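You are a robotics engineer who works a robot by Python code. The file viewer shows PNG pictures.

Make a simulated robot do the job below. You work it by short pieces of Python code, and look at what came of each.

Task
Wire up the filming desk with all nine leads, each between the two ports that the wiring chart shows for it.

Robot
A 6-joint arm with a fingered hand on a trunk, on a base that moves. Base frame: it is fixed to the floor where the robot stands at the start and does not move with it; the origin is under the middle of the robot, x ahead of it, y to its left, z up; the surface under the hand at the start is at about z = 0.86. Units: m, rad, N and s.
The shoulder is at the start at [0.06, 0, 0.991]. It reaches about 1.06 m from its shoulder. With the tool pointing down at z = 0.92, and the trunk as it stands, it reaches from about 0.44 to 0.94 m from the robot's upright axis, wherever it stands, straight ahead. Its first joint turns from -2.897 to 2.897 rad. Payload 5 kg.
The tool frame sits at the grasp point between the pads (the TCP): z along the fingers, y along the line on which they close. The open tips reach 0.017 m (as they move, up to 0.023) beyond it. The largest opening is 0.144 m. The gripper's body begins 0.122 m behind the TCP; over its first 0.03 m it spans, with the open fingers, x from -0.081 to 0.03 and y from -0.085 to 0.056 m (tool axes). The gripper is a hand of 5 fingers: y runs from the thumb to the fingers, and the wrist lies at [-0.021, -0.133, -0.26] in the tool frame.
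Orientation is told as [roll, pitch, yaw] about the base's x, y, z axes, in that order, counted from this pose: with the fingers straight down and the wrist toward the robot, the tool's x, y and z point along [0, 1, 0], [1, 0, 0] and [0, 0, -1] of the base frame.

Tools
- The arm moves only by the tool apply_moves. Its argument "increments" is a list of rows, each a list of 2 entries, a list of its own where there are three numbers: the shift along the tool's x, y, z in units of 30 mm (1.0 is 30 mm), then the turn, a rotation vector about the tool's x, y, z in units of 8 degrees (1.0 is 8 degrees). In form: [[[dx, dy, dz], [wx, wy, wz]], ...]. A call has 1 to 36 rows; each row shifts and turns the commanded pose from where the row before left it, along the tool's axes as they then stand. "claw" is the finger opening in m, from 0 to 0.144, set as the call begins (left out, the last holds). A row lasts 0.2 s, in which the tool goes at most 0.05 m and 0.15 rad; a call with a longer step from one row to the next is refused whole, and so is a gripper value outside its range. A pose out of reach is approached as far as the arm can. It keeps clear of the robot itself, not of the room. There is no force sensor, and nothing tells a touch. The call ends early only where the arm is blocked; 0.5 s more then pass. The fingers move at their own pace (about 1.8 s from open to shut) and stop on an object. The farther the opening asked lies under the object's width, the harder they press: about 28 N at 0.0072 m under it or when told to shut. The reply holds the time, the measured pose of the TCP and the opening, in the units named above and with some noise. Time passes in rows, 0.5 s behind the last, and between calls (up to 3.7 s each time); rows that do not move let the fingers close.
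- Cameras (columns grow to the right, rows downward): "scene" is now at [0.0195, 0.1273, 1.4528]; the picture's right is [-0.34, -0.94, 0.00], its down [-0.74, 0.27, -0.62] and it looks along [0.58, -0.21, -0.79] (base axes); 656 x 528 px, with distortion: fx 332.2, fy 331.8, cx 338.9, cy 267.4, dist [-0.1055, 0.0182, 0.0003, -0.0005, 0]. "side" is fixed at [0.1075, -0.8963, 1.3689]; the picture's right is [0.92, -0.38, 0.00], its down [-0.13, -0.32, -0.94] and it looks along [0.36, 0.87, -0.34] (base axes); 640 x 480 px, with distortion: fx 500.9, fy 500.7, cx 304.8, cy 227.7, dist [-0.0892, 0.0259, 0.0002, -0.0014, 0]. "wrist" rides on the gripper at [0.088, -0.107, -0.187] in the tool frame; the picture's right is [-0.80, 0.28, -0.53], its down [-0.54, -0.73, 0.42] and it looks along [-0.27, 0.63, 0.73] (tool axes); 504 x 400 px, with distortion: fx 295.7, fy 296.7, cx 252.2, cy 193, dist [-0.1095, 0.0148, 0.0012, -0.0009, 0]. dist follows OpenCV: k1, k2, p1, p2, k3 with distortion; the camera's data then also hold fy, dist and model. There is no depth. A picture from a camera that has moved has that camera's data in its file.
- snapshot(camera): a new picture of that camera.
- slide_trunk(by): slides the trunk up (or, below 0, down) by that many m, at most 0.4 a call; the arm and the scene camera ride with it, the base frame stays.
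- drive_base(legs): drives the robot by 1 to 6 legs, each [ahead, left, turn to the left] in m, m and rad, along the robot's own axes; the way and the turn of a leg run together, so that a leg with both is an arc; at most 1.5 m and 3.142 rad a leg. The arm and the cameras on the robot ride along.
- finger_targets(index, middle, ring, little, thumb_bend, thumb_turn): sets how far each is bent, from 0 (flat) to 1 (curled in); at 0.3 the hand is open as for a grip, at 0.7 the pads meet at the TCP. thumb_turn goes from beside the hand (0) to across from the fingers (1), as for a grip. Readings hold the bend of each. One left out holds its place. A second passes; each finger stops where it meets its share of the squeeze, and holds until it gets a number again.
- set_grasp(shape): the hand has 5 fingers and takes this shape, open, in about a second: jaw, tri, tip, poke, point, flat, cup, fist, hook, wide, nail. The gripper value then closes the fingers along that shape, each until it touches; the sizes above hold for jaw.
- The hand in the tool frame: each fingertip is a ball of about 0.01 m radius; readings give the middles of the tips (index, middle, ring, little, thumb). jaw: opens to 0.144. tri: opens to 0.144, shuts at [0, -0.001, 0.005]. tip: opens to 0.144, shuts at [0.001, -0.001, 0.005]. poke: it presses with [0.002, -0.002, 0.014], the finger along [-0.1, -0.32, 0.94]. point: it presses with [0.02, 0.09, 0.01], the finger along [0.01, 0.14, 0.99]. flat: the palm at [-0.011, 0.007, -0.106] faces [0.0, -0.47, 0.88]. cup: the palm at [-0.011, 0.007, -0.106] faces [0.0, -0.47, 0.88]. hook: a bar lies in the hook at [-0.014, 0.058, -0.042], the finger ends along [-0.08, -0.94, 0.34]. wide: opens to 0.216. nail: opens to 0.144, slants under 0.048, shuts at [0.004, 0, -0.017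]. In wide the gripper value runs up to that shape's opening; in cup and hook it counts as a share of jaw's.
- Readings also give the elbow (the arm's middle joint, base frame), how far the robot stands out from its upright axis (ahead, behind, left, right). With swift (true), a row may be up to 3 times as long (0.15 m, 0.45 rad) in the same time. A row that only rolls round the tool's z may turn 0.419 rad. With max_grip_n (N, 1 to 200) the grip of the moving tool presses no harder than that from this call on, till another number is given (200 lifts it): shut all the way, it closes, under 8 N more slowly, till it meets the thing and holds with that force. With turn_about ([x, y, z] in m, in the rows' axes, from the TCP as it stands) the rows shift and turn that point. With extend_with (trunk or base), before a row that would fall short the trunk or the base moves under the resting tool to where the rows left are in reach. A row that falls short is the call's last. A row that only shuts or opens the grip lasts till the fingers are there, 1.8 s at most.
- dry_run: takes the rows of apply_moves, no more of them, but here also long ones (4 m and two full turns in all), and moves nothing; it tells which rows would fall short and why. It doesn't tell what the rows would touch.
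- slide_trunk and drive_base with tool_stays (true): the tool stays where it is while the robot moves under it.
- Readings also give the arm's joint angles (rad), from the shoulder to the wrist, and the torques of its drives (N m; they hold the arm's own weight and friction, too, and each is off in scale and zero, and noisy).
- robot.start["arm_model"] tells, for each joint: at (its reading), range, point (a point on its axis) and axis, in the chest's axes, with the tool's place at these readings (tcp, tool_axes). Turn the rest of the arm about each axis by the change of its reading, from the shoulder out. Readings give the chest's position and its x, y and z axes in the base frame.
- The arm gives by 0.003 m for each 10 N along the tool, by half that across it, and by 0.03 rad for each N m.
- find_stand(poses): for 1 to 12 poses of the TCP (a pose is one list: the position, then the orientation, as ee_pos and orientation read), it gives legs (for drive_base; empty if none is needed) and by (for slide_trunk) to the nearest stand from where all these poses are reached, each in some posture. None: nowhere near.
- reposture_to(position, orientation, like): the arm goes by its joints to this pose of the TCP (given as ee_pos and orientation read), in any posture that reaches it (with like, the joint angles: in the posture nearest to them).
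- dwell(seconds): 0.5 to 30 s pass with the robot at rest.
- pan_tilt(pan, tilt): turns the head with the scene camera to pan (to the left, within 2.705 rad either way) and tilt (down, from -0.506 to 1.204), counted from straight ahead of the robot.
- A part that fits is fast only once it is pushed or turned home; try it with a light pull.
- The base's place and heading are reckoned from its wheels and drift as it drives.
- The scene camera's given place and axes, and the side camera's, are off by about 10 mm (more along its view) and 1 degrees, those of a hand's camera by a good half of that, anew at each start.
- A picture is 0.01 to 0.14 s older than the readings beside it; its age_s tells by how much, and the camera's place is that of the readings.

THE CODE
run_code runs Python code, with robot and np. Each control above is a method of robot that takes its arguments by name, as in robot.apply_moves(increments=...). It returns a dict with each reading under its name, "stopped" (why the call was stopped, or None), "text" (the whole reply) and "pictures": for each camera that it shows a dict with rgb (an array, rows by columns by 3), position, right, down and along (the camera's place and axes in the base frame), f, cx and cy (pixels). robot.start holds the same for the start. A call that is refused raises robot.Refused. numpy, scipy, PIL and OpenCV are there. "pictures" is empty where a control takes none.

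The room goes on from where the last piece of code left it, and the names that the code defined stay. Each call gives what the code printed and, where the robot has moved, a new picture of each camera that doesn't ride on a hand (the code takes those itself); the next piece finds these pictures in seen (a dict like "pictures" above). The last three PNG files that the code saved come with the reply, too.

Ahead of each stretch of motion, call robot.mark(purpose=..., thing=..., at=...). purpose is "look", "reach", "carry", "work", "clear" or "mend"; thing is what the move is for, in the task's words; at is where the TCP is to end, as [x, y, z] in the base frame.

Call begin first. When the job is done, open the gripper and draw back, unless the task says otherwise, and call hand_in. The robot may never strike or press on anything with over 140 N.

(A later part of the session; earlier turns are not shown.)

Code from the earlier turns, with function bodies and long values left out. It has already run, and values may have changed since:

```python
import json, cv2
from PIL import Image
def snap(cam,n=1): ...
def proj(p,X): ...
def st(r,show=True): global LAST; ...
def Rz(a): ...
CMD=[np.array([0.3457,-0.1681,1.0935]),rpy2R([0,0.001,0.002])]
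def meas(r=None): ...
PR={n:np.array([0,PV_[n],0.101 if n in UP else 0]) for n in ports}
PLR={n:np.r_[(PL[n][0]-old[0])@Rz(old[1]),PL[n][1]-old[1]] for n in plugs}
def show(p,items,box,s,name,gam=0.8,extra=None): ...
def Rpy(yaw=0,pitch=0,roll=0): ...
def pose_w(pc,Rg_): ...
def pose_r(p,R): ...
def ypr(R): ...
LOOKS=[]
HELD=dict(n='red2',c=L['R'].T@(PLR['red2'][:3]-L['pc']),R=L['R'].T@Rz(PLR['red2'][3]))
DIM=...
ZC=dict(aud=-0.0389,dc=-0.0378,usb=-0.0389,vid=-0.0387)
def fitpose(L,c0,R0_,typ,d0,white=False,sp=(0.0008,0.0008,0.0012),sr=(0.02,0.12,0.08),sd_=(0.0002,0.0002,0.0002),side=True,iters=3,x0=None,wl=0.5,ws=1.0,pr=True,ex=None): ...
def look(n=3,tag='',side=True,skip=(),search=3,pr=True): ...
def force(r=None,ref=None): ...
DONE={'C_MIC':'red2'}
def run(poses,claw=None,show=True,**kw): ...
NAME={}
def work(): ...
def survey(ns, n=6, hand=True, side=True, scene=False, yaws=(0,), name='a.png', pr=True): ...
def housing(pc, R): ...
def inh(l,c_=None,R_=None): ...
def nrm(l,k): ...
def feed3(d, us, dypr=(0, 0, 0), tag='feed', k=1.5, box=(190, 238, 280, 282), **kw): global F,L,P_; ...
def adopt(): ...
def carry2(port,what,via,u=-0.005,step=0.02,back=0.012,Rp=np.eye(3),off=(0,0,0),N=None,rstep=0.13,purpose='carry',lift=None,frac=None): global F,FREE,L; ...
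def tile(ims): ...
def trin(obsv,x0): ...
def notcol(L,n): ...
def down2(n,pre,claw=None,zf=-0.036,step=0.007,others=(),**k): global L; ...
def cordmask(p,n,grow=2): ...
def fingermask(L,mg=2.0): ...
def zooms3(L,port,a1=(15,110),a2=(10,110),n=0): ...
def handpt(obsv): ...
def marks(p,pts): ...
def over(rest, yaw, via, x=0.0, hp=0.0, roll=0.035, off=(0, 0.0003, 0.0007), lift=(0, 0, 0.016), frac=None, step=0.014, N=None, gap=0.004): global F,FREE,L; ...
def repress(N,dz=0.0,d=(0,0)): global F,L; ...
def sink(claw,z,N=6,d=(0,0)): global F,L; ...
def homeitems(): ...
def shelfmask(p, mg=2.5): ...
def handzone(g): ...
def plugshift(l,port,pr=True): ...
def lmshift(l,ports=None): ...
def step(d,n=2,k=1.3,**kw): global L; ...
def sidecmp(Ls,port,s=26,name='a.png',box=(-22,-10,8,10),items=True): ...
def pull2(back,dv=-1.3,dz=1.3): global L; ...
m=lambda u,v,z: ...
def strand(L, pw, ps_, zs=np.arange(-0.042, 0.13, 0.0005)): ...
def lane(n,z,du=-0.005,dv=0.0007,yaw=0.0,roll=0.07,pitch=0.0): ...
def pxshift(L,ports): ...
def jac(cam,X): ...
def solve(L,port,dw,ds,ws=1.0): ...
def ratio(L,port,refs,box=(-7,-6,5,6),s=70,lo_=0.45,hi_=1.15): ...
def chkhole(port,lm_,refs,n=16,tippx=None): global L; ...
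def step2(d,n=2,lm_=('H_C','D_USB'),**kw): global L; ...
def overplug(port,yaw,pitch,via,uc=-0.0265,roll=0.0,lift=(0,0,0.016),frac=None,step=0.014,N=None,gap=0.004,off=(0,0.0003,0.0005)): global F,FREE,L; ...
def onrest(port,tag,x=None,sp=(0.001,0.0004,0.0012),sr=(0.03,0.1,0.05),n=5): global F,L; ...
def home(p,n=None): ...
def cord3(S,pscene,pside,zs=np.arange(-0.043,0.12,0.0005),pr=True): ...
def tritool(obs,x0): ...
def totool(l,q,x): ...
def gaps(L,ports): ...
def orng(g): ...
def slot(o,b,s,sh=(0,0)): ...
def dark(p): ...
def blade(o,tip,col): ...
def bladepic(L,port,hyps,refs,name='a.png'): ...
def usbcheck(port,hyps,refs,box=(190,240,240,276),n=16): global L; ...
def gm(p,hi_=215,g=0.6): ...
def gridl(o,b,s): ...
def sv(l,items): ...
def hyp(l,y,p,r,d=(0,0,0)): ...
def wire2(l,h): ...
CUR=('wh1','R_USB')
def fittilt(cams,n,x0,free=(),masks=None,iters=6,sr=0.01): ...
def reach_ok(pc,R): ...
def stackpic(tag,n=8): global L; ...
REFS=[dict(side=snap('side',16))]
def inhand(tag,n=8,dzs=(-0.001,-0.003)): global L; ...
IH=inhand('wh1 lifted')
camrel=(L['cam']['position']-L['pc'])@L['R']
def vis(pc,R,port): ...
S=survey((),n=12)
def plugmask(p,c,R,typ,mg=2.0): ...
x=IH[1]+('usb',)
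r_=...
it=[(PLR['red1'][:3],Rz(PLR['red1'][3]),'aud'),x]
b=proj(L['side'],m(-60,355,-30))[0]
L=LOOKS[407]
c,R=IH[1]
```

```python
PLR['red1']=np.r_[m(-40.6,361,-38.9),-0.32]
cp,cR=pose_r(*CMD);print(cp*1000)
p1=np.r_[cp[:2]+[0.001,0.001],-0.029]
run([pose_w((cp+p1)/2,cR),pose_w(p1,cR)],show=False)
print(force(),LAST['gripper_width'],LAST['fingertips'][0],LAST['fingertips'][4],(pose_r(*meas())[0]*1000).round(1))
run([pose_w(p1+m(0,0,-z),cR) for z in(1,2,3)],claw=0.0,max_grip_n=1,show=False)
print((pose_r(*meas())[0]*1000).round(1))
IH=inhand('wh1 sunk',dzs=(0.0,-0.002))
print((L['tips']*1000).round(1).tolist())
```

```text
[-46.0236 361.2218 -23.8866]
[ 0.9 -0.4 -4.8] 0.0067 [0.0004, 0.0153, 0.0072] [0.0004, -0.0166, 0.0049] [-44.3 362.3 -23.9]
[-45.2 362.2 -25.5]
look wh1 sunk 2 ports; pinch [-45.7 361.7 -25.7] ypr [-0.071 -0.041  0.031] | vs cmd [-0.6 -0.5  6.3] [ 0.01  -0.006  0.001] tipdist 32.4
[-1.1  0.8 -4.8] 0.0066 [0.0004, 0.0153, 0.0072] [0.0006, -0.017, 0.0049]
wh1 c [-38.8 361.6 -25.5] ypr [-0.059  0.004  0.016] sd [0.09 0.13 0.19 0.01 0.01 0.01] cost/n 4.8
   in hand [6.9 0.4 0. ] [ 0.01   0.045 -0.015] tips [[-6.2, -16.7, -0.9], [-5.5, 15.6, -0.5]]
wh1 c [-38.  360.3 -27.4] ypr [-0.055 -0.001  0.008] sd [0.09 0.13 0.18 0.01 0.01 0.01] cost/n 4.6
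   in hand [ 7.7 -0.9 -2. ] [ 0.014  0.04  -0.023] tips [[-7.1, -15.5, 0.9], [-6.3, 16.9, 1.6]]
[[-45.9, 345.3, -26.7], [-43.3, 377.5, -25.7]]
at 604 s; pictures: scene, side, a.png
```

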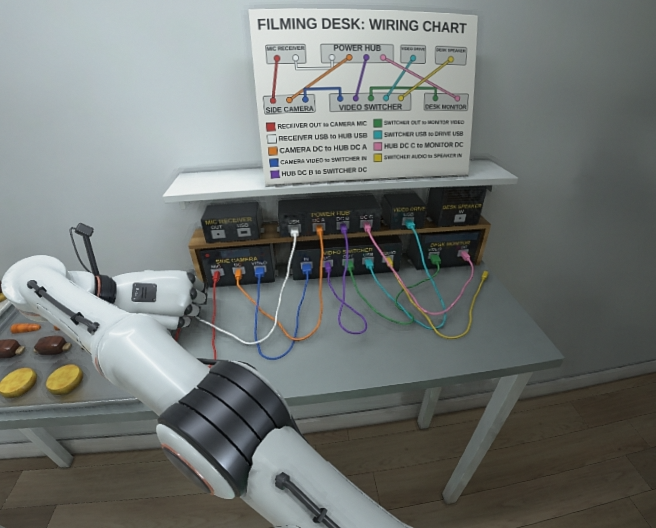

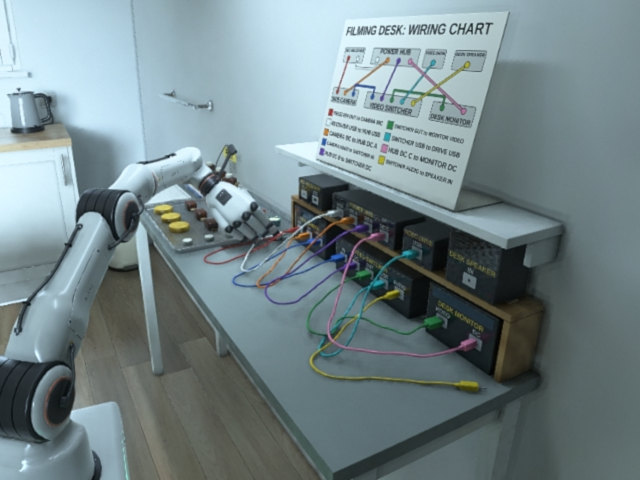

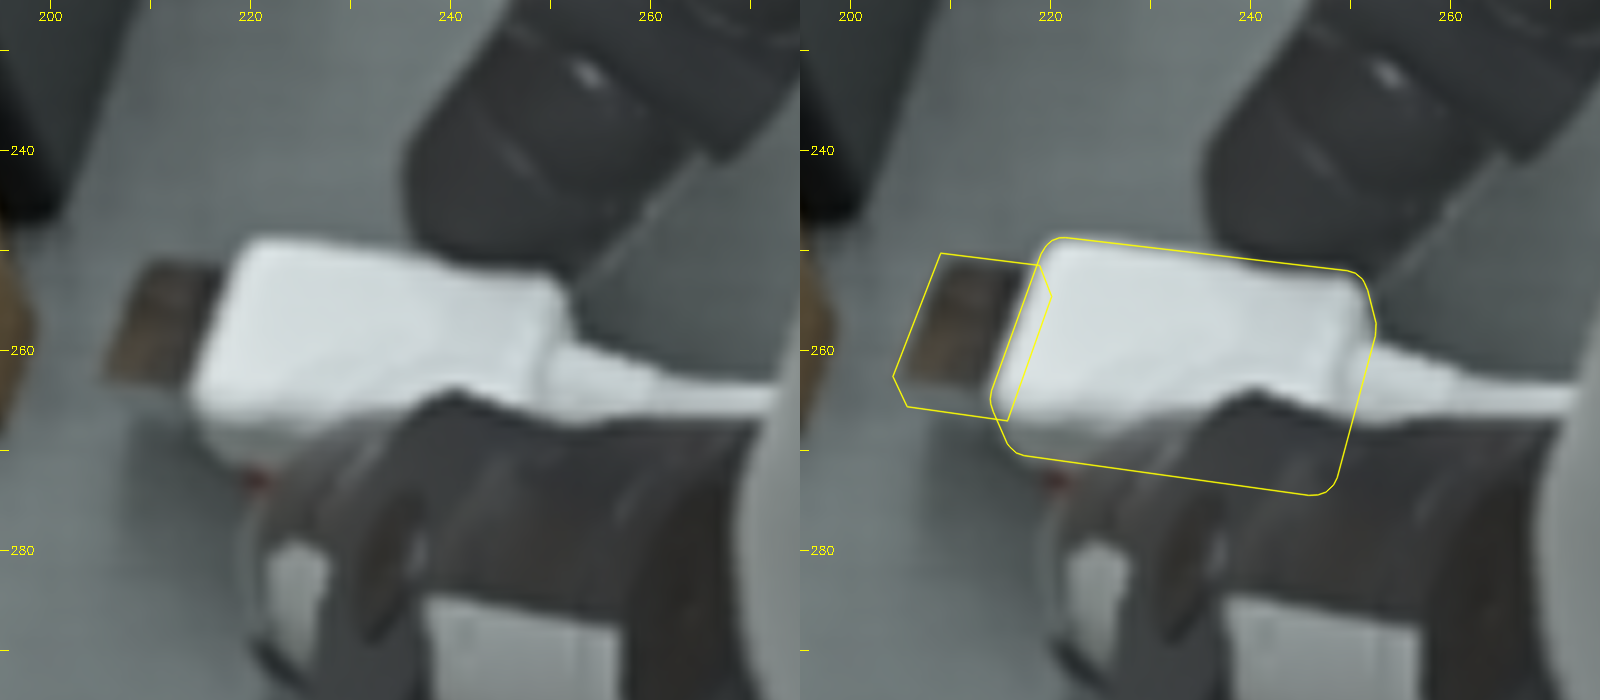

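```python
cp,cR=pose_r(*CMD)
run([pose_w(cp+m(0,0,-z),cR) for z in(1,2)],show=False)
print((pose_r(*meas())[0]*1000).round(1))
HELD['R']=Rpy(0.012,0.04,-0.02)
IH=inhand('wh1 sunk',dzs=(-0.002,0.0))
print((L['tips']*1000).round(1).tolist())
```

```text
[-46.6 361.2 -27. ]
look wh1 sunk 2 ports; pinch [-45.6 361.1 -28. ] ypr [-0.07  -0.039  0.03 ] | vs cmd [-0.6 -1.1  6. ] [ 0.01  -0.004 -0.   ] tipdist 33.6
[-0.4  1.1 -6. ] 0.0065 [0.0012, 0.0166, 0.0064] [0.0006, -0.017, 0.0049]
wh1 c [-37.  358.3 -29.7] ypr [-0.05   0.002 -0.023] sd [0.09 0.13 0.18 0.01 0.01 0.01] cost/n 5.0
   in hand [ 8.7 -2.3 -1.9] [ 0.019  0.042 -0.052] tips [[-8.2, -15.4, 1.5], [-7.2, 18.3, 2.1]]
wh1 c [-37.8 359.6 -27.8] ypr [-0.054  0.004 -0.013] sd [0.08 0.12 0.18 0.01 0.01 0.01] cost/n 5.1
   in hand [ 7.9 -1.  -0. ] [ 0.015  0.044 -0.042] tips [[-7.3, -16.5, -0.2], [-6.4, 17.1, -0.0]]
[[-46.0, 343.5, -27.8], [-43.3, 377.0, -28.0]]
at 605 s; pictures: scene, side, a.png
```

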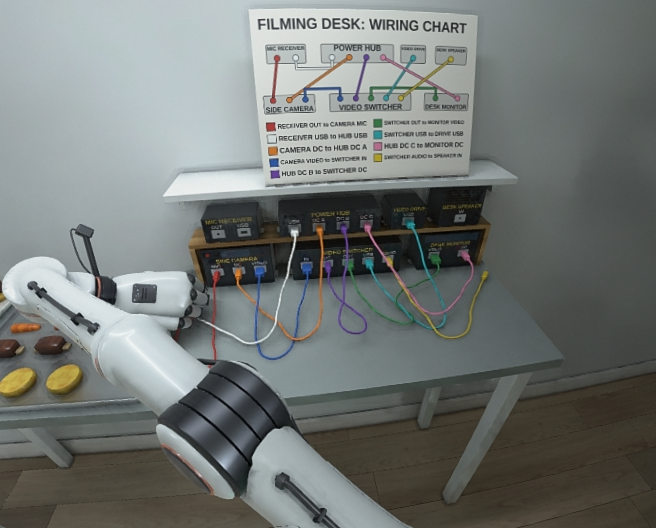

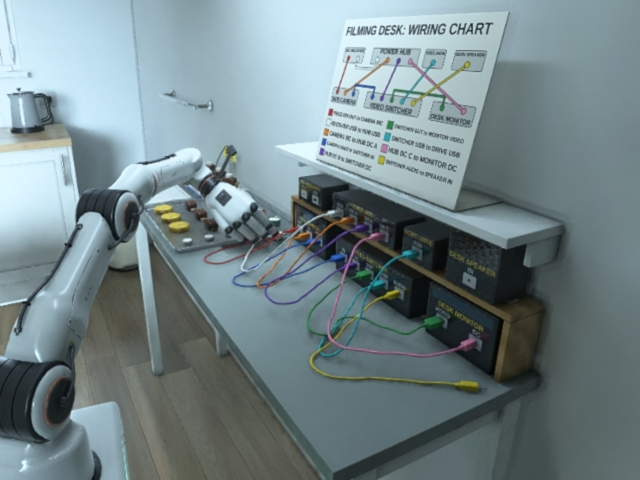

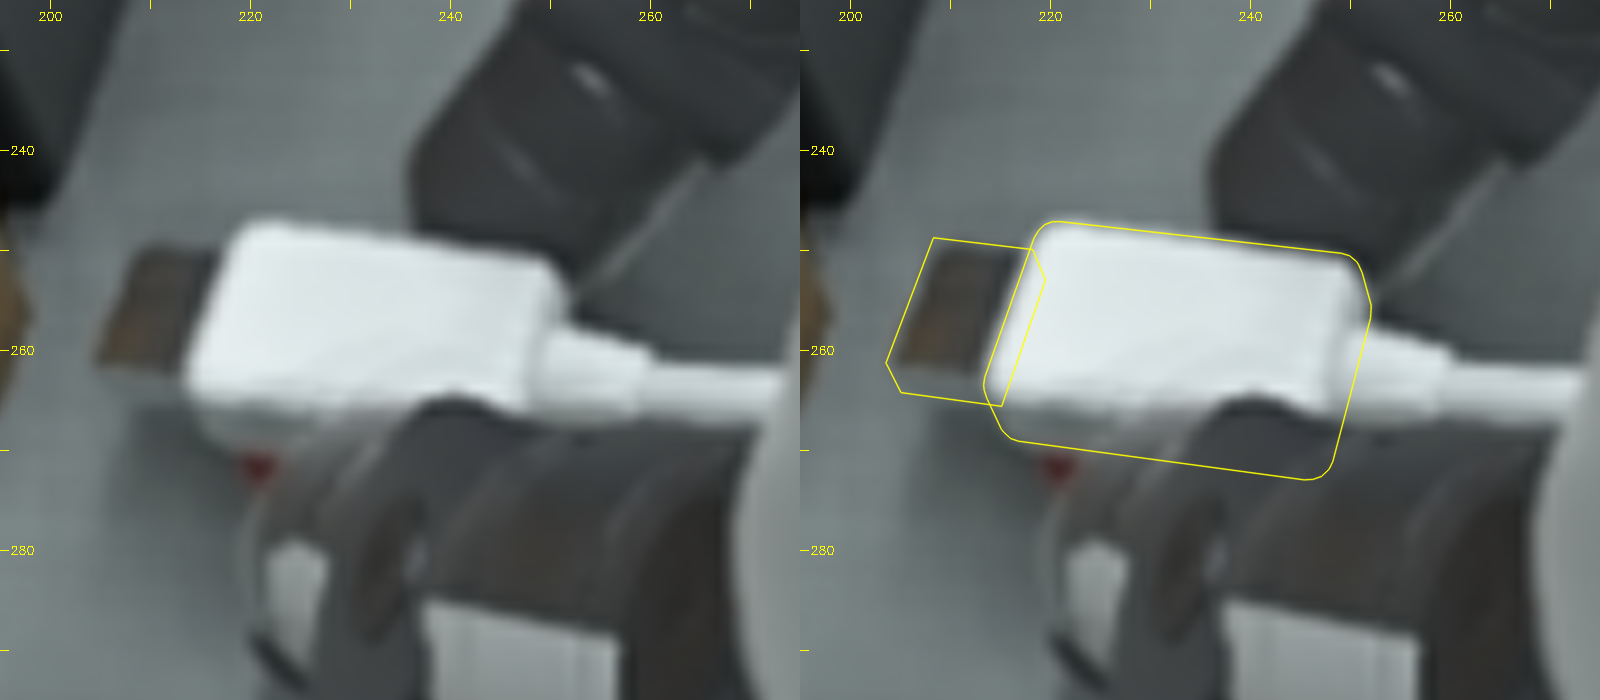

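```python
c,R=IH[1];F=dict(c=c+L['R']@m(-0.15,0.2,0.3),R=R,d=np.array(DIM['usb']));adopt()
cp,cR=pose_r(*CMD)
run([pose_w(cp+m(0,0,2),cR)],claw=0.0,max_grip_n=19,show=False)
carry2('R_USB',NAME['wh1']+' to the receiver USB port',[m(-60,345,25),m(-68,290,76),m(-60,245,97)],Rp=Rpy(0.02,-0.008,-0.012),lift=[-0.002,0,0.02],off=m(-1,0,-1.0),frac=[0.3,0.7,1.0],step=0.022)
usbcheck('R_USB',[(-5,0,0)],REFS)
```

```text
in hand [ 7.8 -0.8  0.3] [ 0.015  0.044 -0.042]
rows 16 camera gap 55.1
look wh1 pre 1 ports; pinch [-35.8 232.1 102.3] ypr [ 0.008 -0.051  0.03 ] | vs cmd [ 0.6 -0.3  3.2] [ 0.005  0.001 -0.002] tipdist 31.5
['S_IN'] 0.0054 [0.0022, 0.0146, 0.0066] [0.0003, -0.0168, 0.0049] [0. 0. 0.]
fit c [-28.  231.7 101.6] ypr [ 0.005  0.033 -0.064] TIP [ -5.3 231.8 100.8] d [ 0.2  0.6 -1.4] [-0.02   0.04  -0.051] [-0.  0. -0.] cost 158.9 sd [0.17 0.22 0.37 0.01 0.01 0.01]
tip by calibration [-5.4 -0.1  2.2] by picture [-5.3 -0.2 -0.2]
look wh1 zoom 1 ports; pinch [-35.8 232.1 102.3] ypr [ 0.008 -0.051  0.03 ] | vs cmd [ 0.6 -0.3  3.2] [ 0.005  0.001 -0.001] tipdist 31.5
slot px [201.44 257.1 ] tip px [206.69 256.43] tip [-5.37 -0.1   2.15]
(315, 199)
[[1.28 1.19 1.07 1.03 1.05 1.09 1.1  1.12]
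 [1.17 1.12 1.   0.95 0.98 1.01 1.05 1.11]
 [1.72 1.16 0.94 0.9  0.94 0.97 1.01 1.07]
 [3.21 1.64 0.92 0.86 0.9  0.93 0.96 0.99]
 [3.   1.79 0.89 0.77 0.9  0.95 0.95 0.96]
 [2.24 1.79 0.95 0.78 0.86 0.96 0.98 0.98]
 [2.21 1.86 0.98 0.84 0.88 0.93 1.   1.02]
 [2.24 1.86 1.04 0.87 0.89 0.96 1.02 1.04]
 [1.35 1.22 0.96 0.87 0.94 1.02 1.05 1.07]]
at 610 s; pictures: scene, side, b.png, a.png
```

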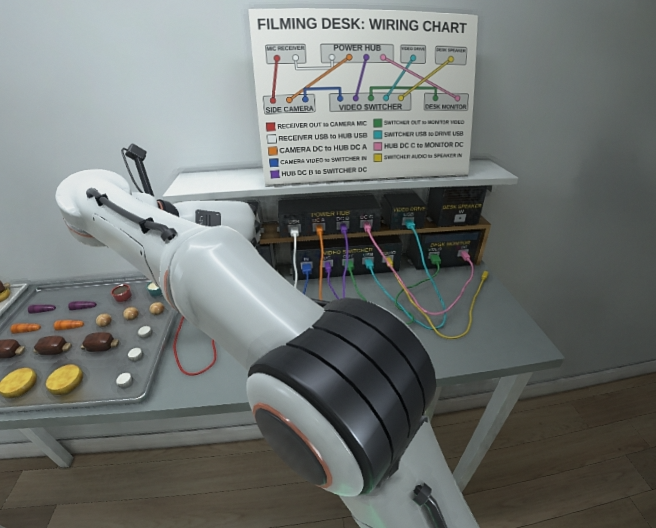

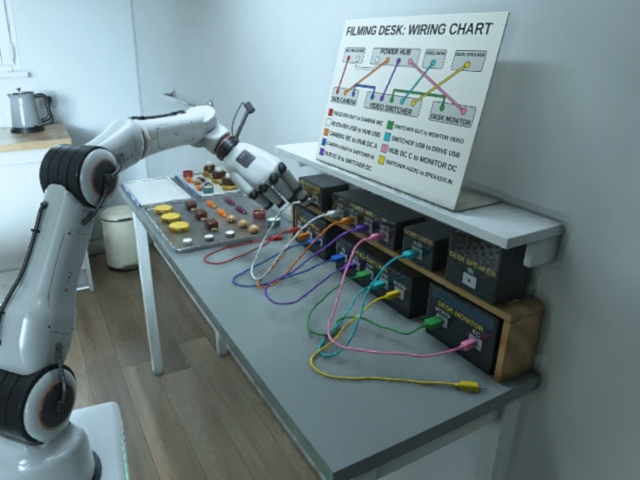

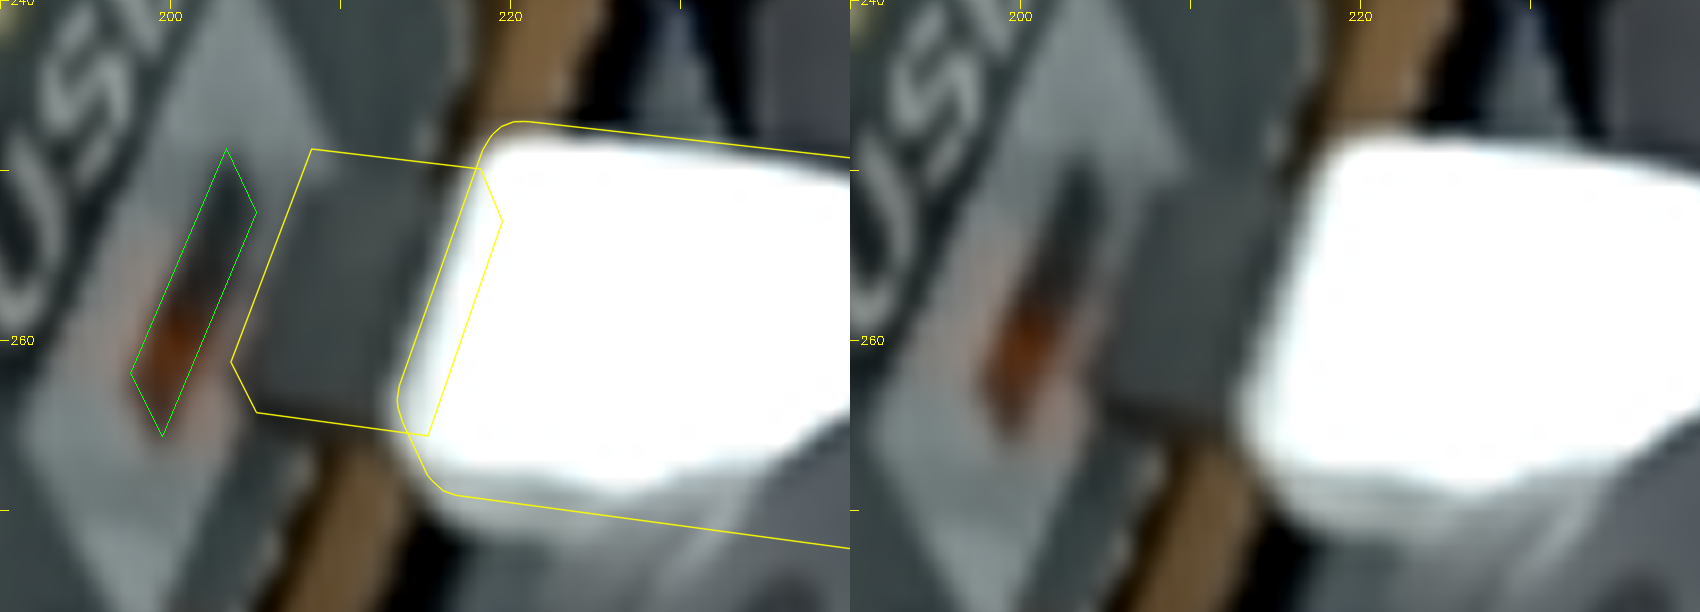

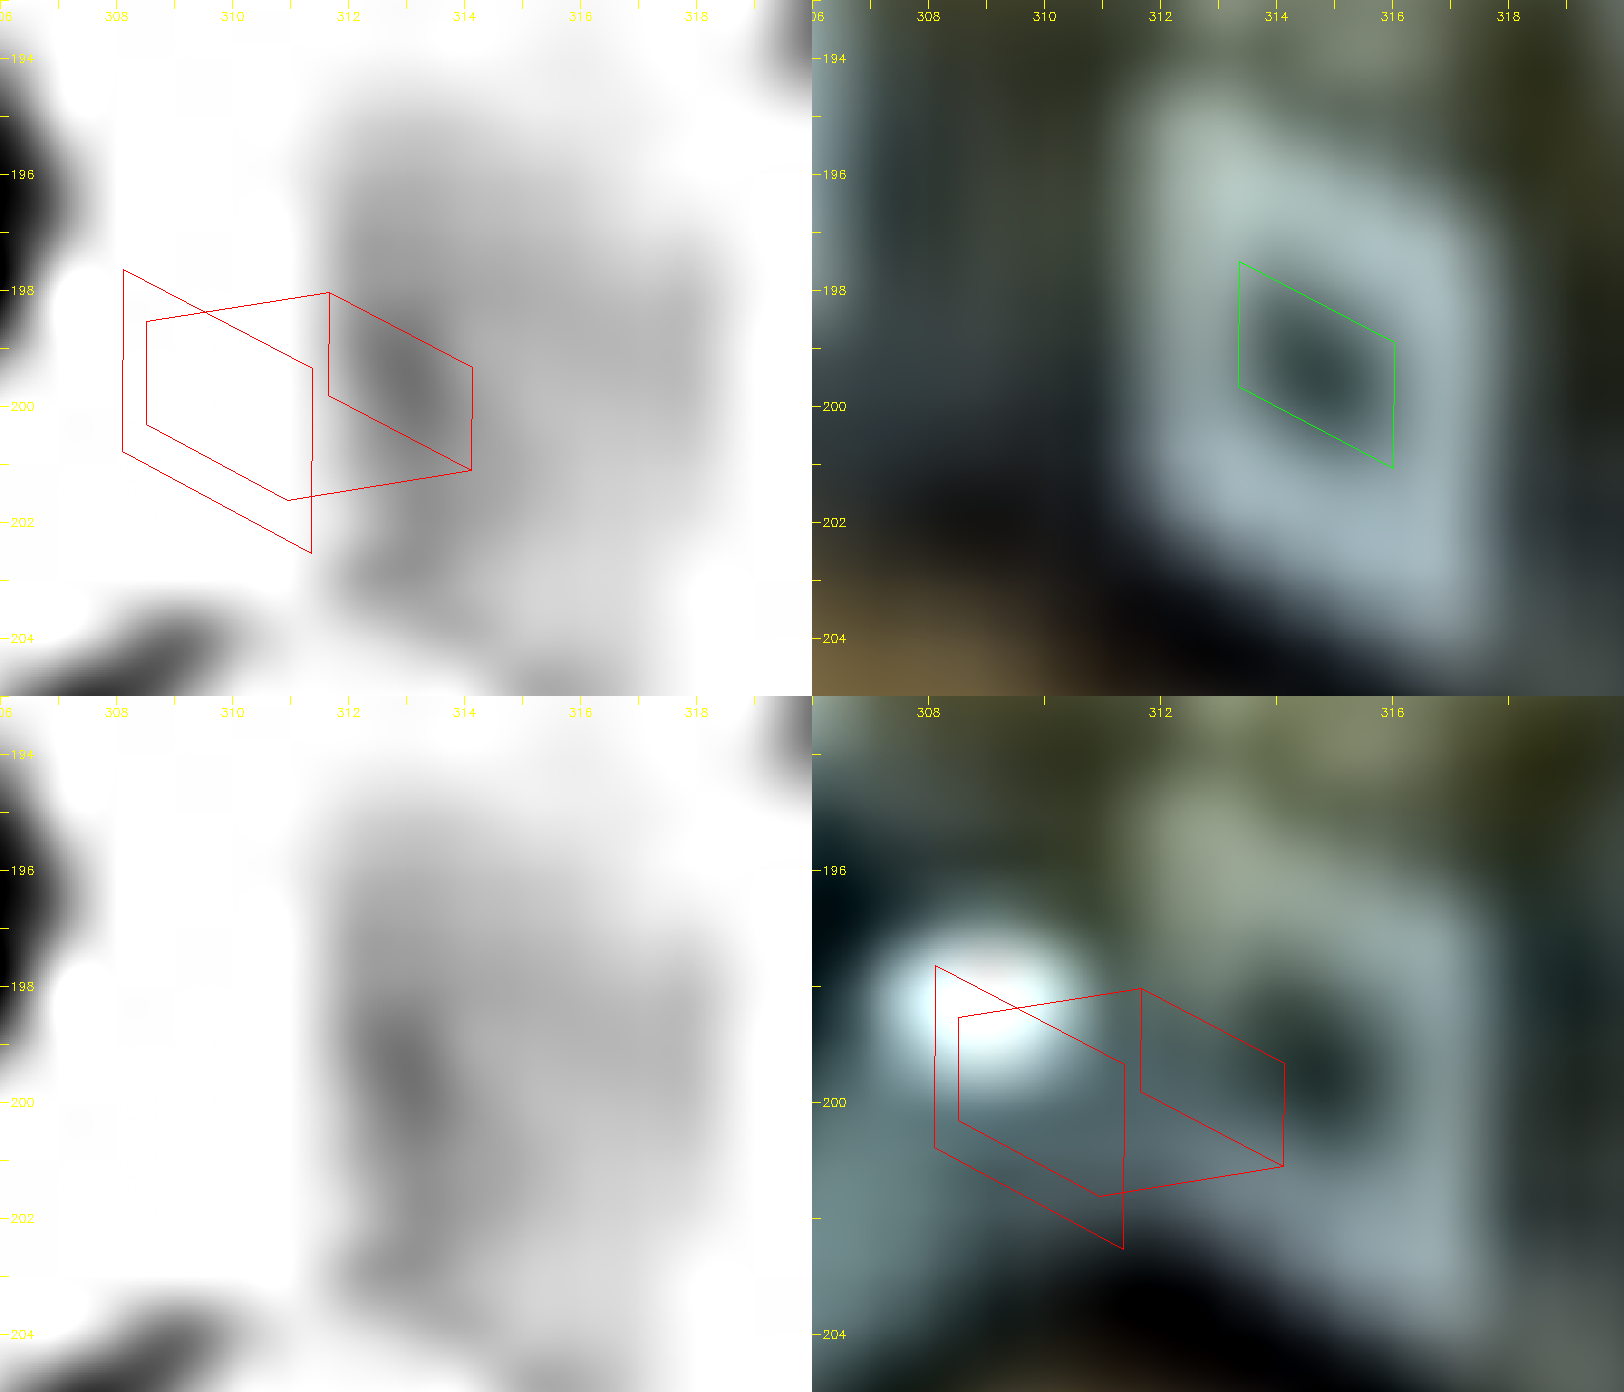

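```python
x=inh(L)
F1=fitpose(L,x[0],x[1],'usb',HELD['d'],white=True,sp=(0.001,0.0006,0.0015),sr=(0.03,0.06,0.08),sd_=(0.00005,)*3,side=True,iters=5)
F2=fitpose(L,x[0],x[1],'usb',HELD['d'],white=True,sp=(0.001,0.0006,0.0015),sr=(0.03,0.06,0.08),sd_=(0.00005,)*3,side=False,iters=5)
for f in(F1,F2): print(((f['tip']-PR['R_USB'])*1000).round(2),proj(L['cam'],f['tip'])[0].round(2),proj(L['side'],f['tip'])[0].round(2))
def slotfun(l,port,sh=(0,0)):
    def slot(o,b,s):
        X=PR[port]+np.array([[0,a,c] for a,c in[(.0065,.00275),(-.0065,.00275),(-.0065,-.00275),(.0065,-.00275)]])
        cv2.polylines(o,[((proj(l['cam'],X)+sh-b[:2])*s).round().astype(np.int32)],True,(0,255,0),1)
    return slot
def grey(p,lo_,hi_):
    q=dict(p);g=p['rgb']@[0.3,0.59,0.11];q['rgb']=np.repeat(np.clip((g-lo_)/(hi_-lo_),0,1)[...,None]*255,3,2);return q
g=L['cam']['rgb']@[0.3,0.59,0.11];print(g[246:268,196:218].round().astype(int))
box=(192,242,222,272)
Image.fromarray(np.hstack([show(grey(L['cam'],15,75),y,box,27,None,1.0,s_) for y,s_ in(([],None),([(F1['c'],F1['R'],'usb')],slotfun(L,'R_USB')))])).save('b.png')
b=proj(L['side'],PR['R_USB'])[0].round();bx=(b[0]-22,b[1]-9,b[0]+5,b[1]+10)
Image.fromarray(np.hstack([show(nrm(dict(cam=L['side']),1.3),y,bx,30,None,0.8) for y in([],[(F1['c'],F1['R'],'usb')])])).save('a.png')
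```

```text
fit c [-28.1 231.8 101.7] ypr [ 0.007  0.027 -0.073] TIP [ -5.4 231.9 101.1] d [ 0.1  0.7 -1.3] [-0.017  0.034 -0.06 ] [-0.  0. -0.] cost 181.2 sd [0.13 0.12 0.18 0.01 0.01 0.01]
fit c [-28.1 231.8 101.7] ypr [ 0.001  0.039 -0.073] TIP [ -5.4 231.8 100.8] d [ 0.2  0.8 -1.2] [-0.023  0.046 -0.06 ] [-0.  0. -0.] cost 153.7 sd [0.19 0.25 0.42 0.01 0.01 0.01]
[-5.4  -0.06  0.06] [207.38 257.9 ] [312.76 199.57]
[-5.41 -0.16 -0.16] [207.5  257.94] [312.78 199.67]
[[ 57  82  48  45  70  77  75  74  74  75  77  76  62  45  43  44  42  41  42  44  42  29]
 [ 51  73  46  53  76  77  74  72  72  75  76  75  68  51  43  43  42  40  43  50  37  24]
 [ 63  53  41  60  74  76  74  70  68  74  75  74  72  60  45  43  42  40  46  59  39  25]
 [ 69  40  41  65  69  70  66  59  58  68  70  70  71  64  50  43  42  41  46  55  36  36]
 [ 49  32  54  66  67  66  59  45  46  61  66  65  66  63  52  46  43  43  45  40  30  54]
 [ 31  38  62  67  67  64  53  35  37  53  62  61  54  51  48  47  46  46  47  41  40  75]
 [ 31  58  71  69  67  62  46  31  34  48  60  55  45  44  47  47  47  48  49  46  51  90]
 [ 37  67  74  73  68  59  38  31  35  47  59  53  42  43  46  47  48  48  48  45  59 101]
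 [ 52  72  75  75  70  52  34  31  38  53  57  47  42  44  47  48  49  47  43  45  74 113]
 [ 64  74  75  76  67  43  32  32  42  57  55  44  42  44  47  48  48  46  40  46  84 126]
 [ 68  75  77  76  57  35  30  32  44  54  49  43  43  44  46  47  46  42  39  55  96 140]
 [ 72  75  77  71  44  30  30  36  49  51  44  42  43  44  45  46  45  41  43  71 111 156]
 [ 73  77  77  61  35  31  34  42  56  52  43  43  44  44  45  45  45  42  48  82 123 165]
 [ 76  78  75  51  33  32  37  51  59  52  42  42  44  44  44  44  43  43  58  93 131 172]
 [ 77  77  70  46  36  35  43  56  55  44  40  42  43  43  44  44  41  46  75 109 138 176]
 [ 78  76  60  42  39  41  52  58  51  40  41  42  43  43  44  44  41  48  83 118 145 179]
 [ 77  72  51  39  40  46  59  59  44  38  41  42  42  43  44  43  43  60  95 124 150 182]
 [ 77  70  51  39  41  55  68  66  47  35  37  40  41  42  43  42  47  77 110 130 151 182]
 [ 77  74  60  42  44  62  72  70  54  33  28  30  33  35  38  41  47  80 116 133 149 178]
 [ 77  77  68  48  51  67  72  71  55  36  30  29  30  30  33  35  42  76 117 137 151 174]
 [ 76  78  74  60  61  70  73  69  46  37  36  36  36  28  31  37  41  67 108 135 145 161]
 [ 74  75  74  68  69  72  73  65  42  36  39  47  50  28  32  45  46  53  84 115 128 140]]
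at 610 s; pictures: b.png, a.png
```

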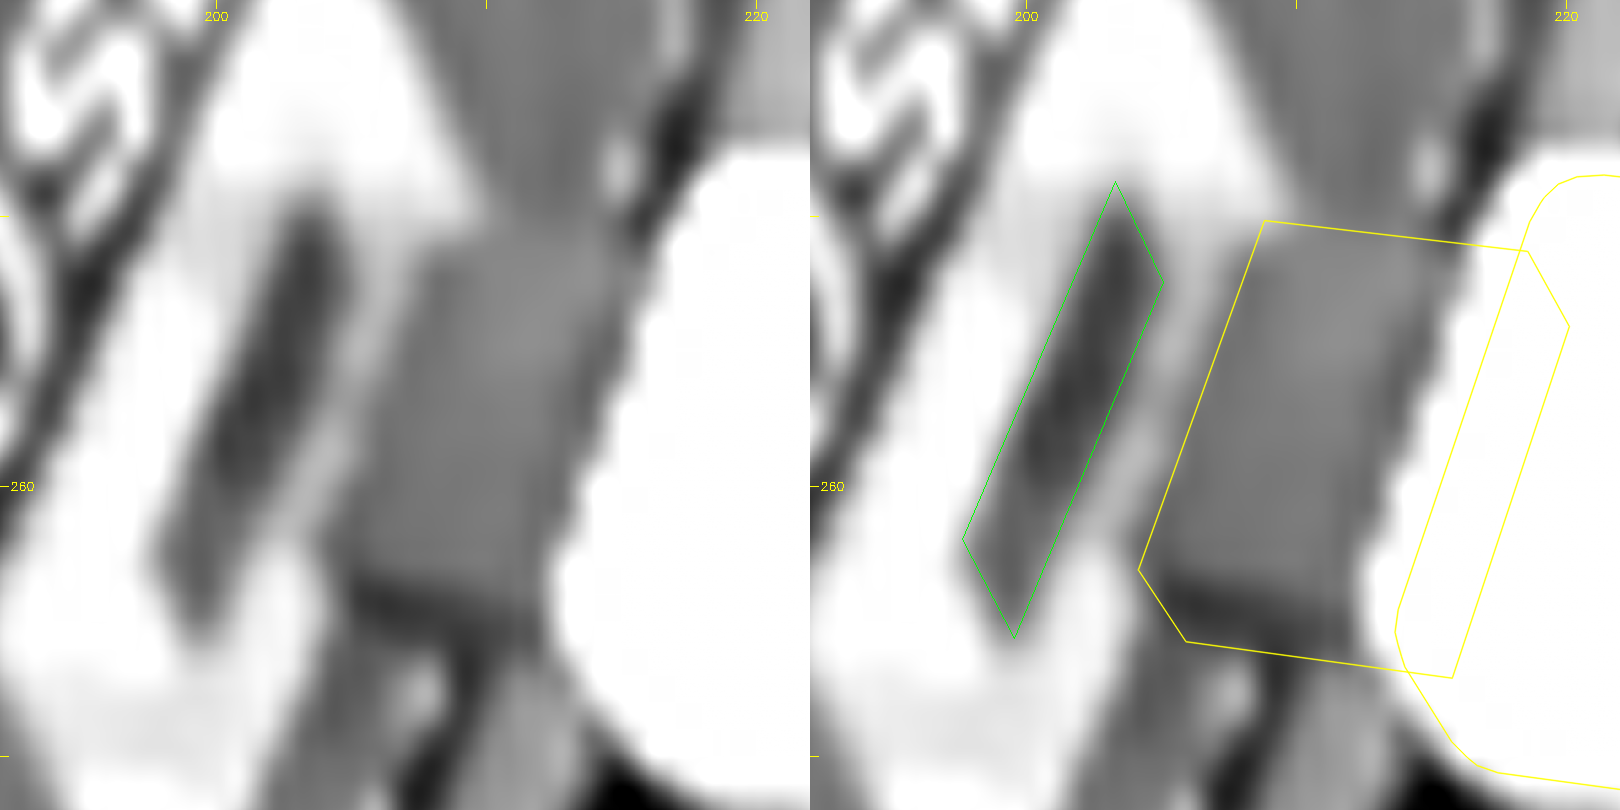

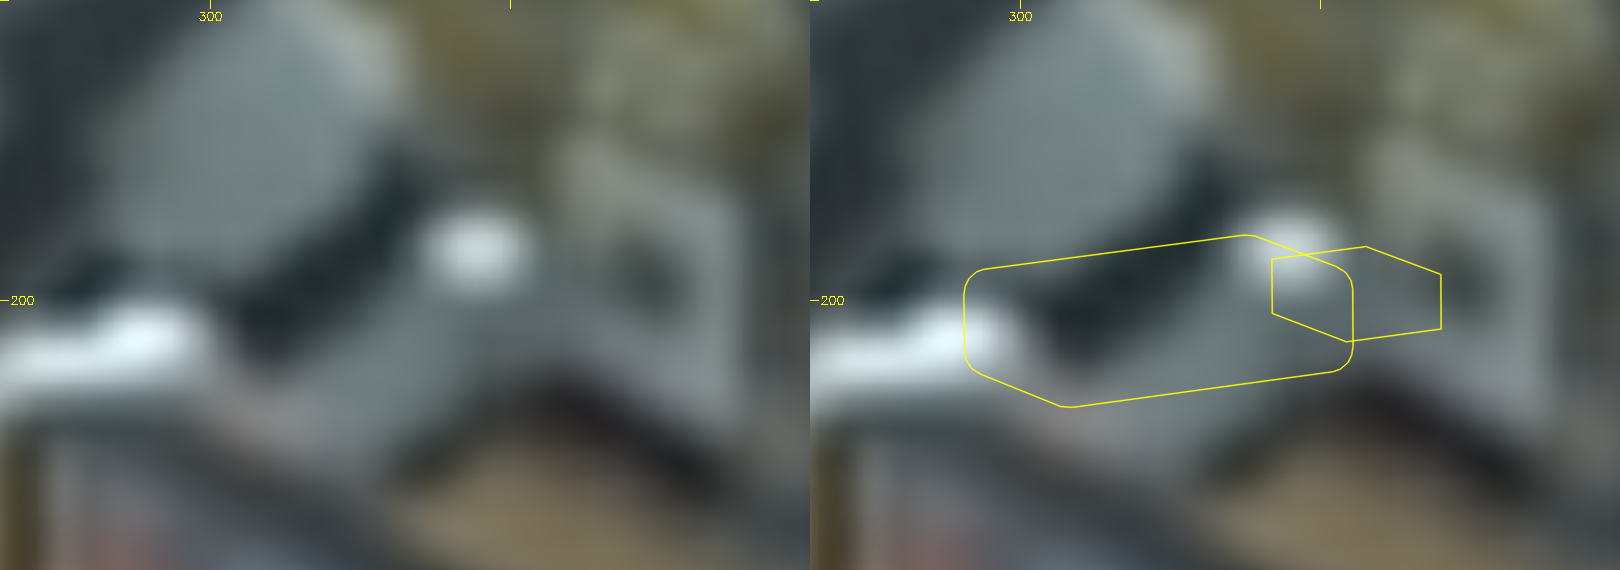

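```python
F=F1;adopt()
feed3((0.1,-0.1),[1.5,3.0,3.9],(-0.002,-0.02,0.045))
def usb2(port,refs,hy=(-1,0,0),lo_=15,hi_=75):
    global L,F
    L=look(16,CUR[0]+' zoom',skip=tuple(DONE)+(port,));L['side']['rgb']=snap('side',24)['rgb'];x=inh(L)
    F=fitpose(L,x[0],x[1],'usb',HELD['d'],white=True,sp=(0.001,0.0006,0.0015),sr=(0.03,0.06,0.08),sd_=(0.00005,)*3,side=True,iters=5)
    print('tip',((F['tip']-PR[port])*1000).round(2),'px',proj(L['cam'],F['tip'])[0].round(2),'slot',proj(L['cam'],PR[port])[0].round(2),force())
    c=proj(L['cam'],PR[port])[0].round();box=(c[0]-9,c[1]-15,c[0]+21,c[1]+15)
    Image.fromarray(np.hstack([show(grey(L['cam'],lo_,hi_),y,box,27,None,1.0,s_) for y,s_ in(([],None),([(F['c'],F['R'],'usb')],slotfun(L,port)))])).save('b.png')
    bladepic(L,port,[hy],refs)
usb2('R_USB',REFS)
```

```text
in hand [ 7.7 -0.4 -1. ] [-0.004  0.077 -0.103]
look wh1 feed 1 ports; pinch [-31.3 230.9 100.1] ypr [ 0.007 -0.072  0.076] | vs cmd [ 1.3 -1.6  1.6] [ 0.008  0.    -0.001] tipdist 33.3
['S_IN'] force [-0.8 -0.   0.7] cmd [-32.6 232.5  98.4]
tip [-0.8 -1.2 -1.6] [ 0.01   0.006 -0.027]
look wh1 zoom 1 ports; pinch [-31.3 230.9 100.1] ypr [ 0.007 -0.072  0.076] | vs cmd [ 1.3 -1.6  1.6] [ 0.008  0.    -0.001] tipdist 33.3
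fit c [-22.  229.8  98.4] ypr [-0.067  0.133 -0.068] TIP [  0.4 228.2  95.4] d [ 2.  -0.5 -0.9] [-0.073  0.129 -0.04 ] [-0.  0.  0.] cost 290.5 sd [0.14 0.14 0.23 0.01 0.01 0.02]
tip [ 0.39 -3.75 -5.61] px [208.51 257.57] slot [205.4  258.05] [-0.8 -0.   0.7]
(315, 199)
[[1.53 1.4  1.24 1.2  1.22 1.27 1.33 1.36]
 [1.74 1.38 1.16 1.11 1.1  1.1  1.16 1.19]
 [2.74 1.7  1.11 1.04 1.07 1.01 1.02 1.05]
 [3.56 2.27 1.11 0.98 1.17 1.05 0.97 0.98]
 [2.71 2.18 1.04 0.9  1.24 1.18 0.98 0.99]
 [2.38 1.82 0.9  0.75 0.93 1.06 0.99 1.01]
 [3.   1.91 0.93 0.77 0.83 0.89 0.95 1.02]
 [3.4  2.41 1.28 0.89 0.89 0.95 1.03 1.09]
 [2.72 2.47 1.89 1.02 0.98 1.08 1.16 1.2 ]]
at 611 s; pictures: scene, side, b.png, a.png
```

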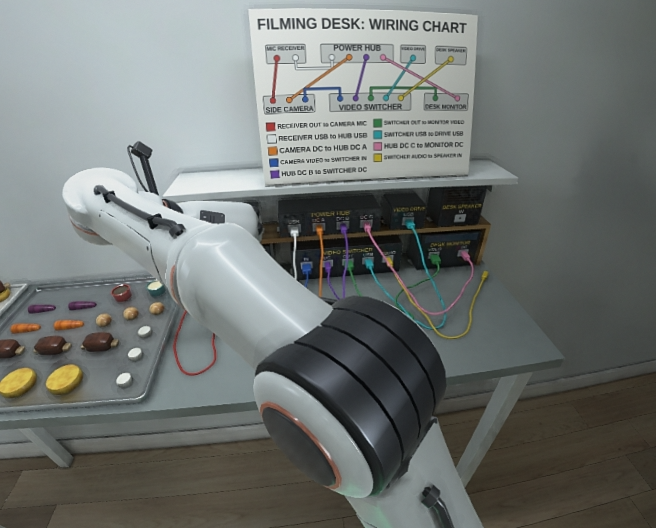

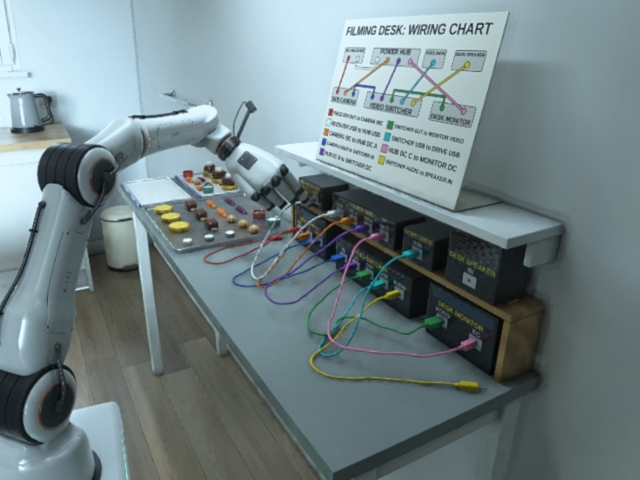

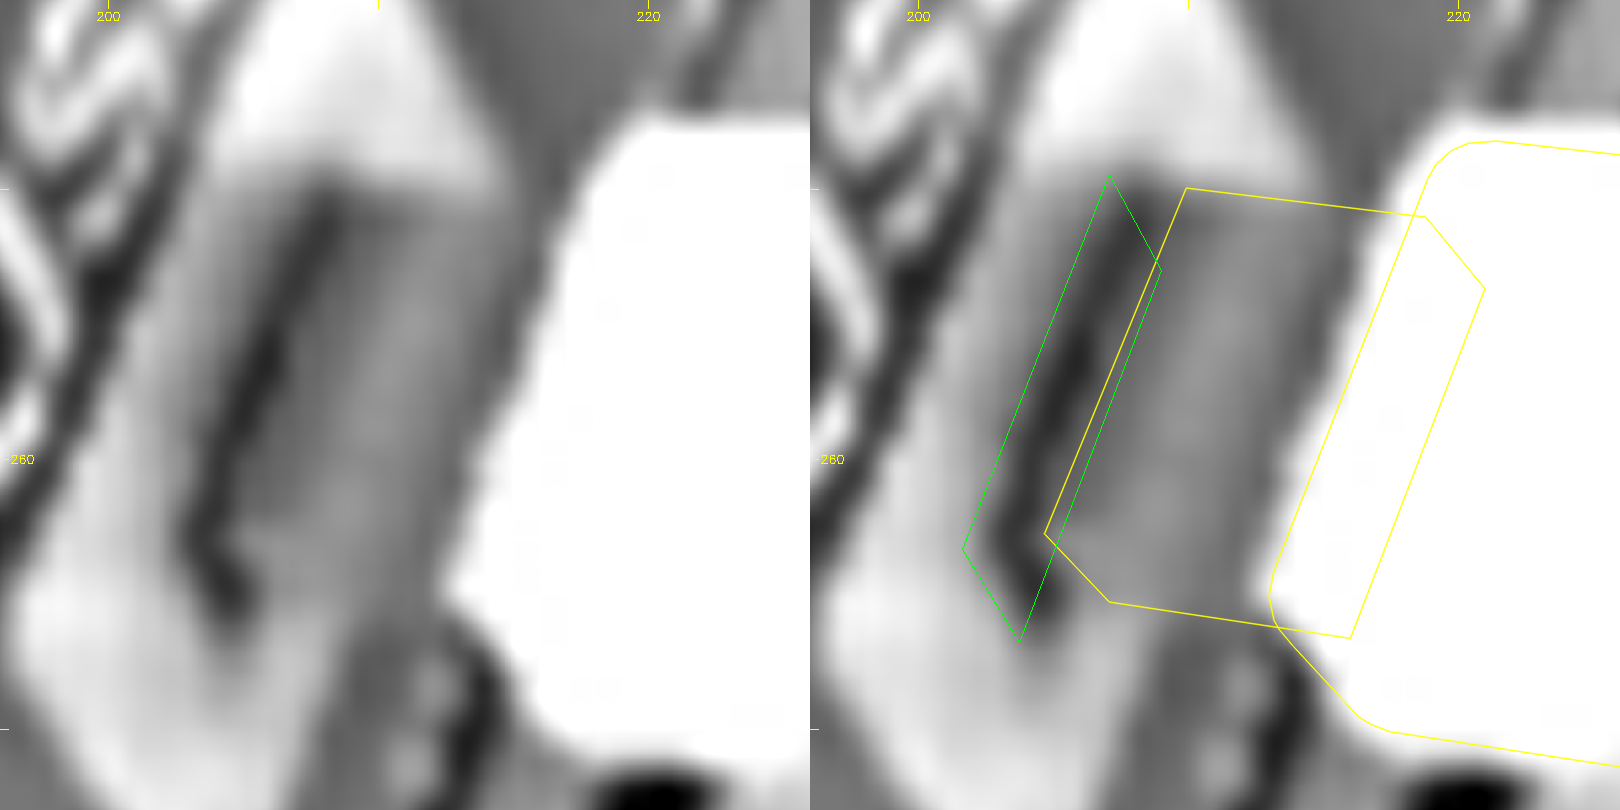

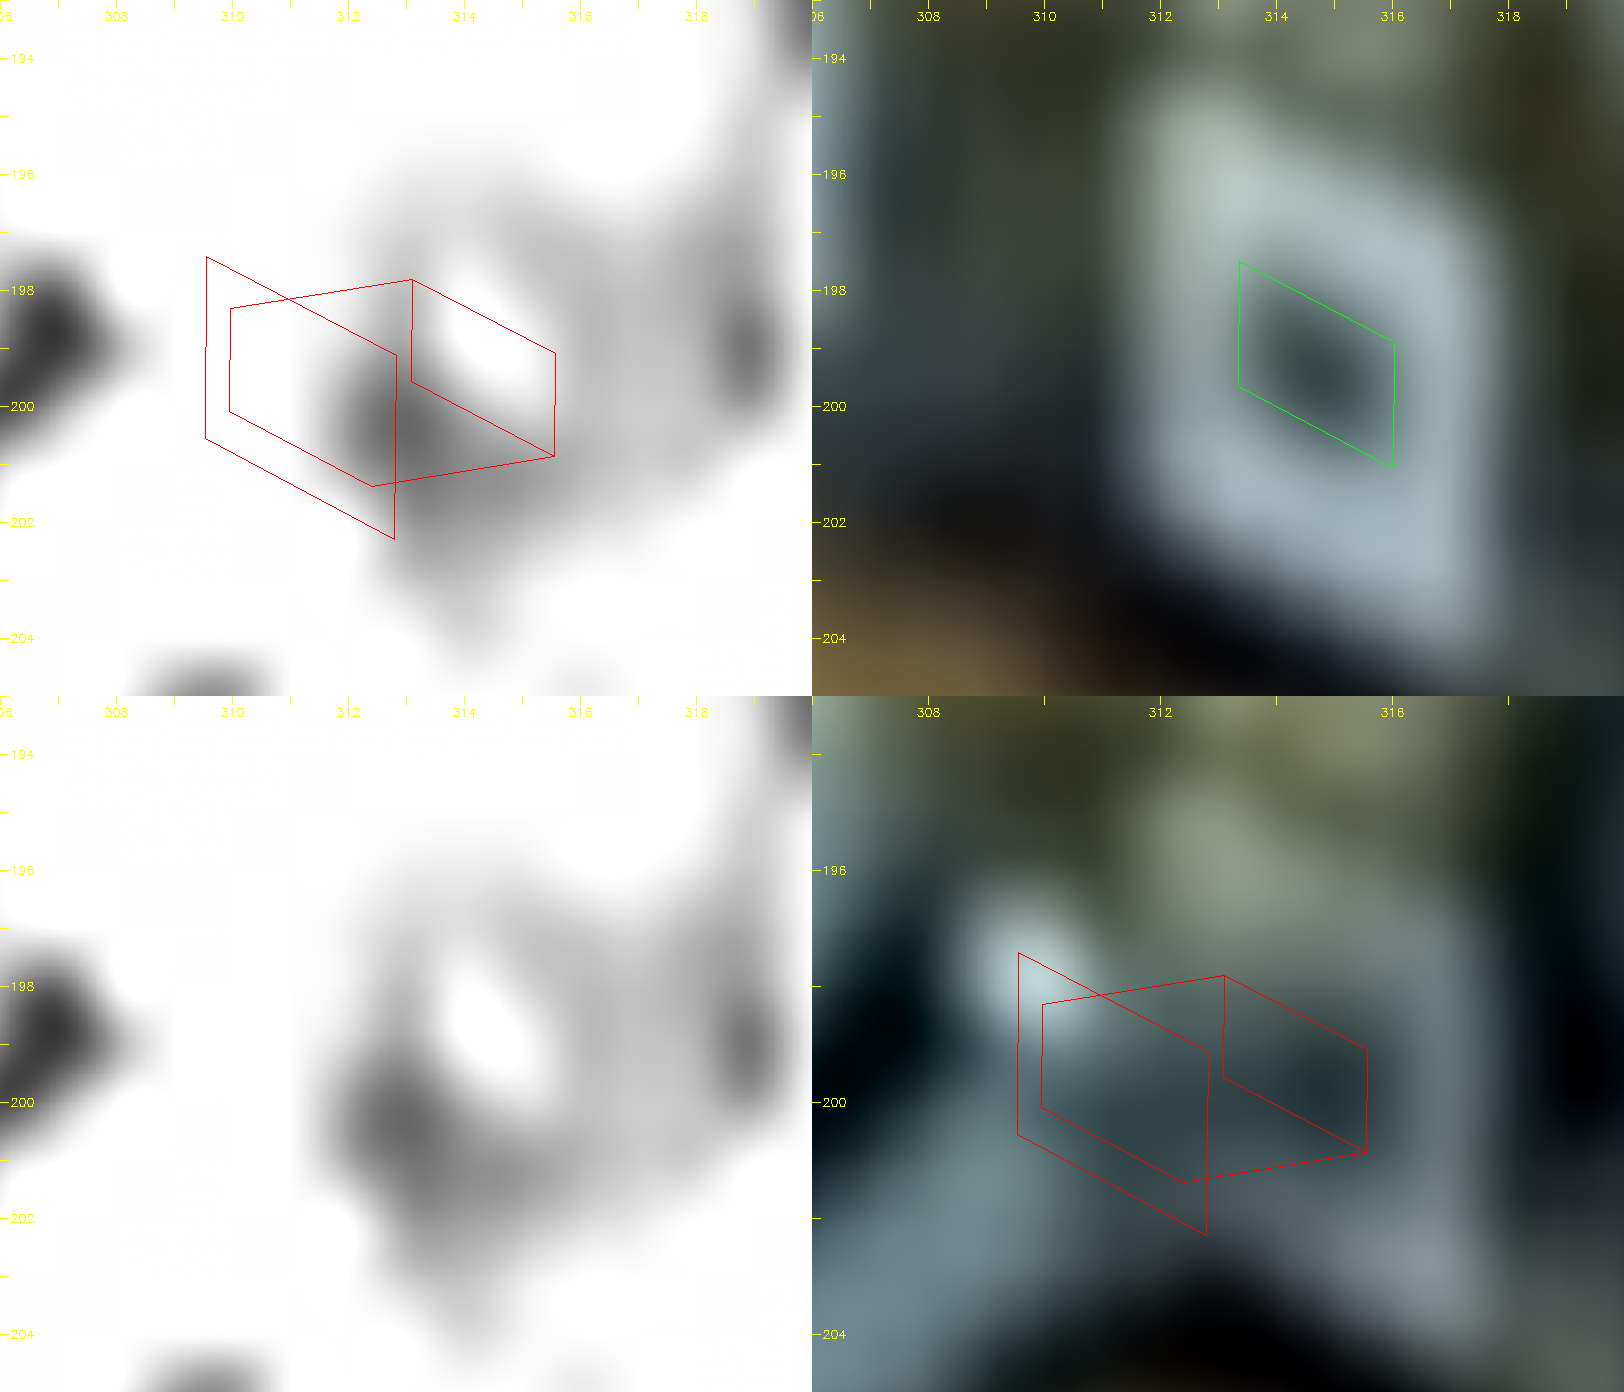

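```python
work();FREE=LAST
step2((3.5,0.3,0.2),n=3,lm_=())
def slotpic(port,lo_=15,hi_=75):
    global L
    L=look(12,CUR[0]+' zoom',skip=tuple(DONE)+(port,),pr=False)
    c=proj(L['cam'],PR[port])[0].round();box=(c[0]-12,c[1]-17,c[0]+28,c[1]+19)
    Image.fromarray(np.hstack([show(grey(L['cam'],lo_,hi_),[],box,20,None,1.0),show(L['cam'],[inh(L)],box,20,None,0.8,slotfun(L,port))])).save('a.png')
slotpic('R_USB')
```

```text
look wh1 push 1 ports; pinch [-29.1 232.  100.5] ypr [ 0.007 -0.071  0.075] | vs cmd [-0.  -0.8  1.9] [ 0.008  0.001 -0.001] tipdist 34.2
force [2.7 0.7 0.2] cmd [-29.1 232.8  98.6] [0.0017, 0.0163, 0.0059] [0.0002, -0.0179, 0.0052]
at 612 s; pictures: scene, side, b.png, a.png
```

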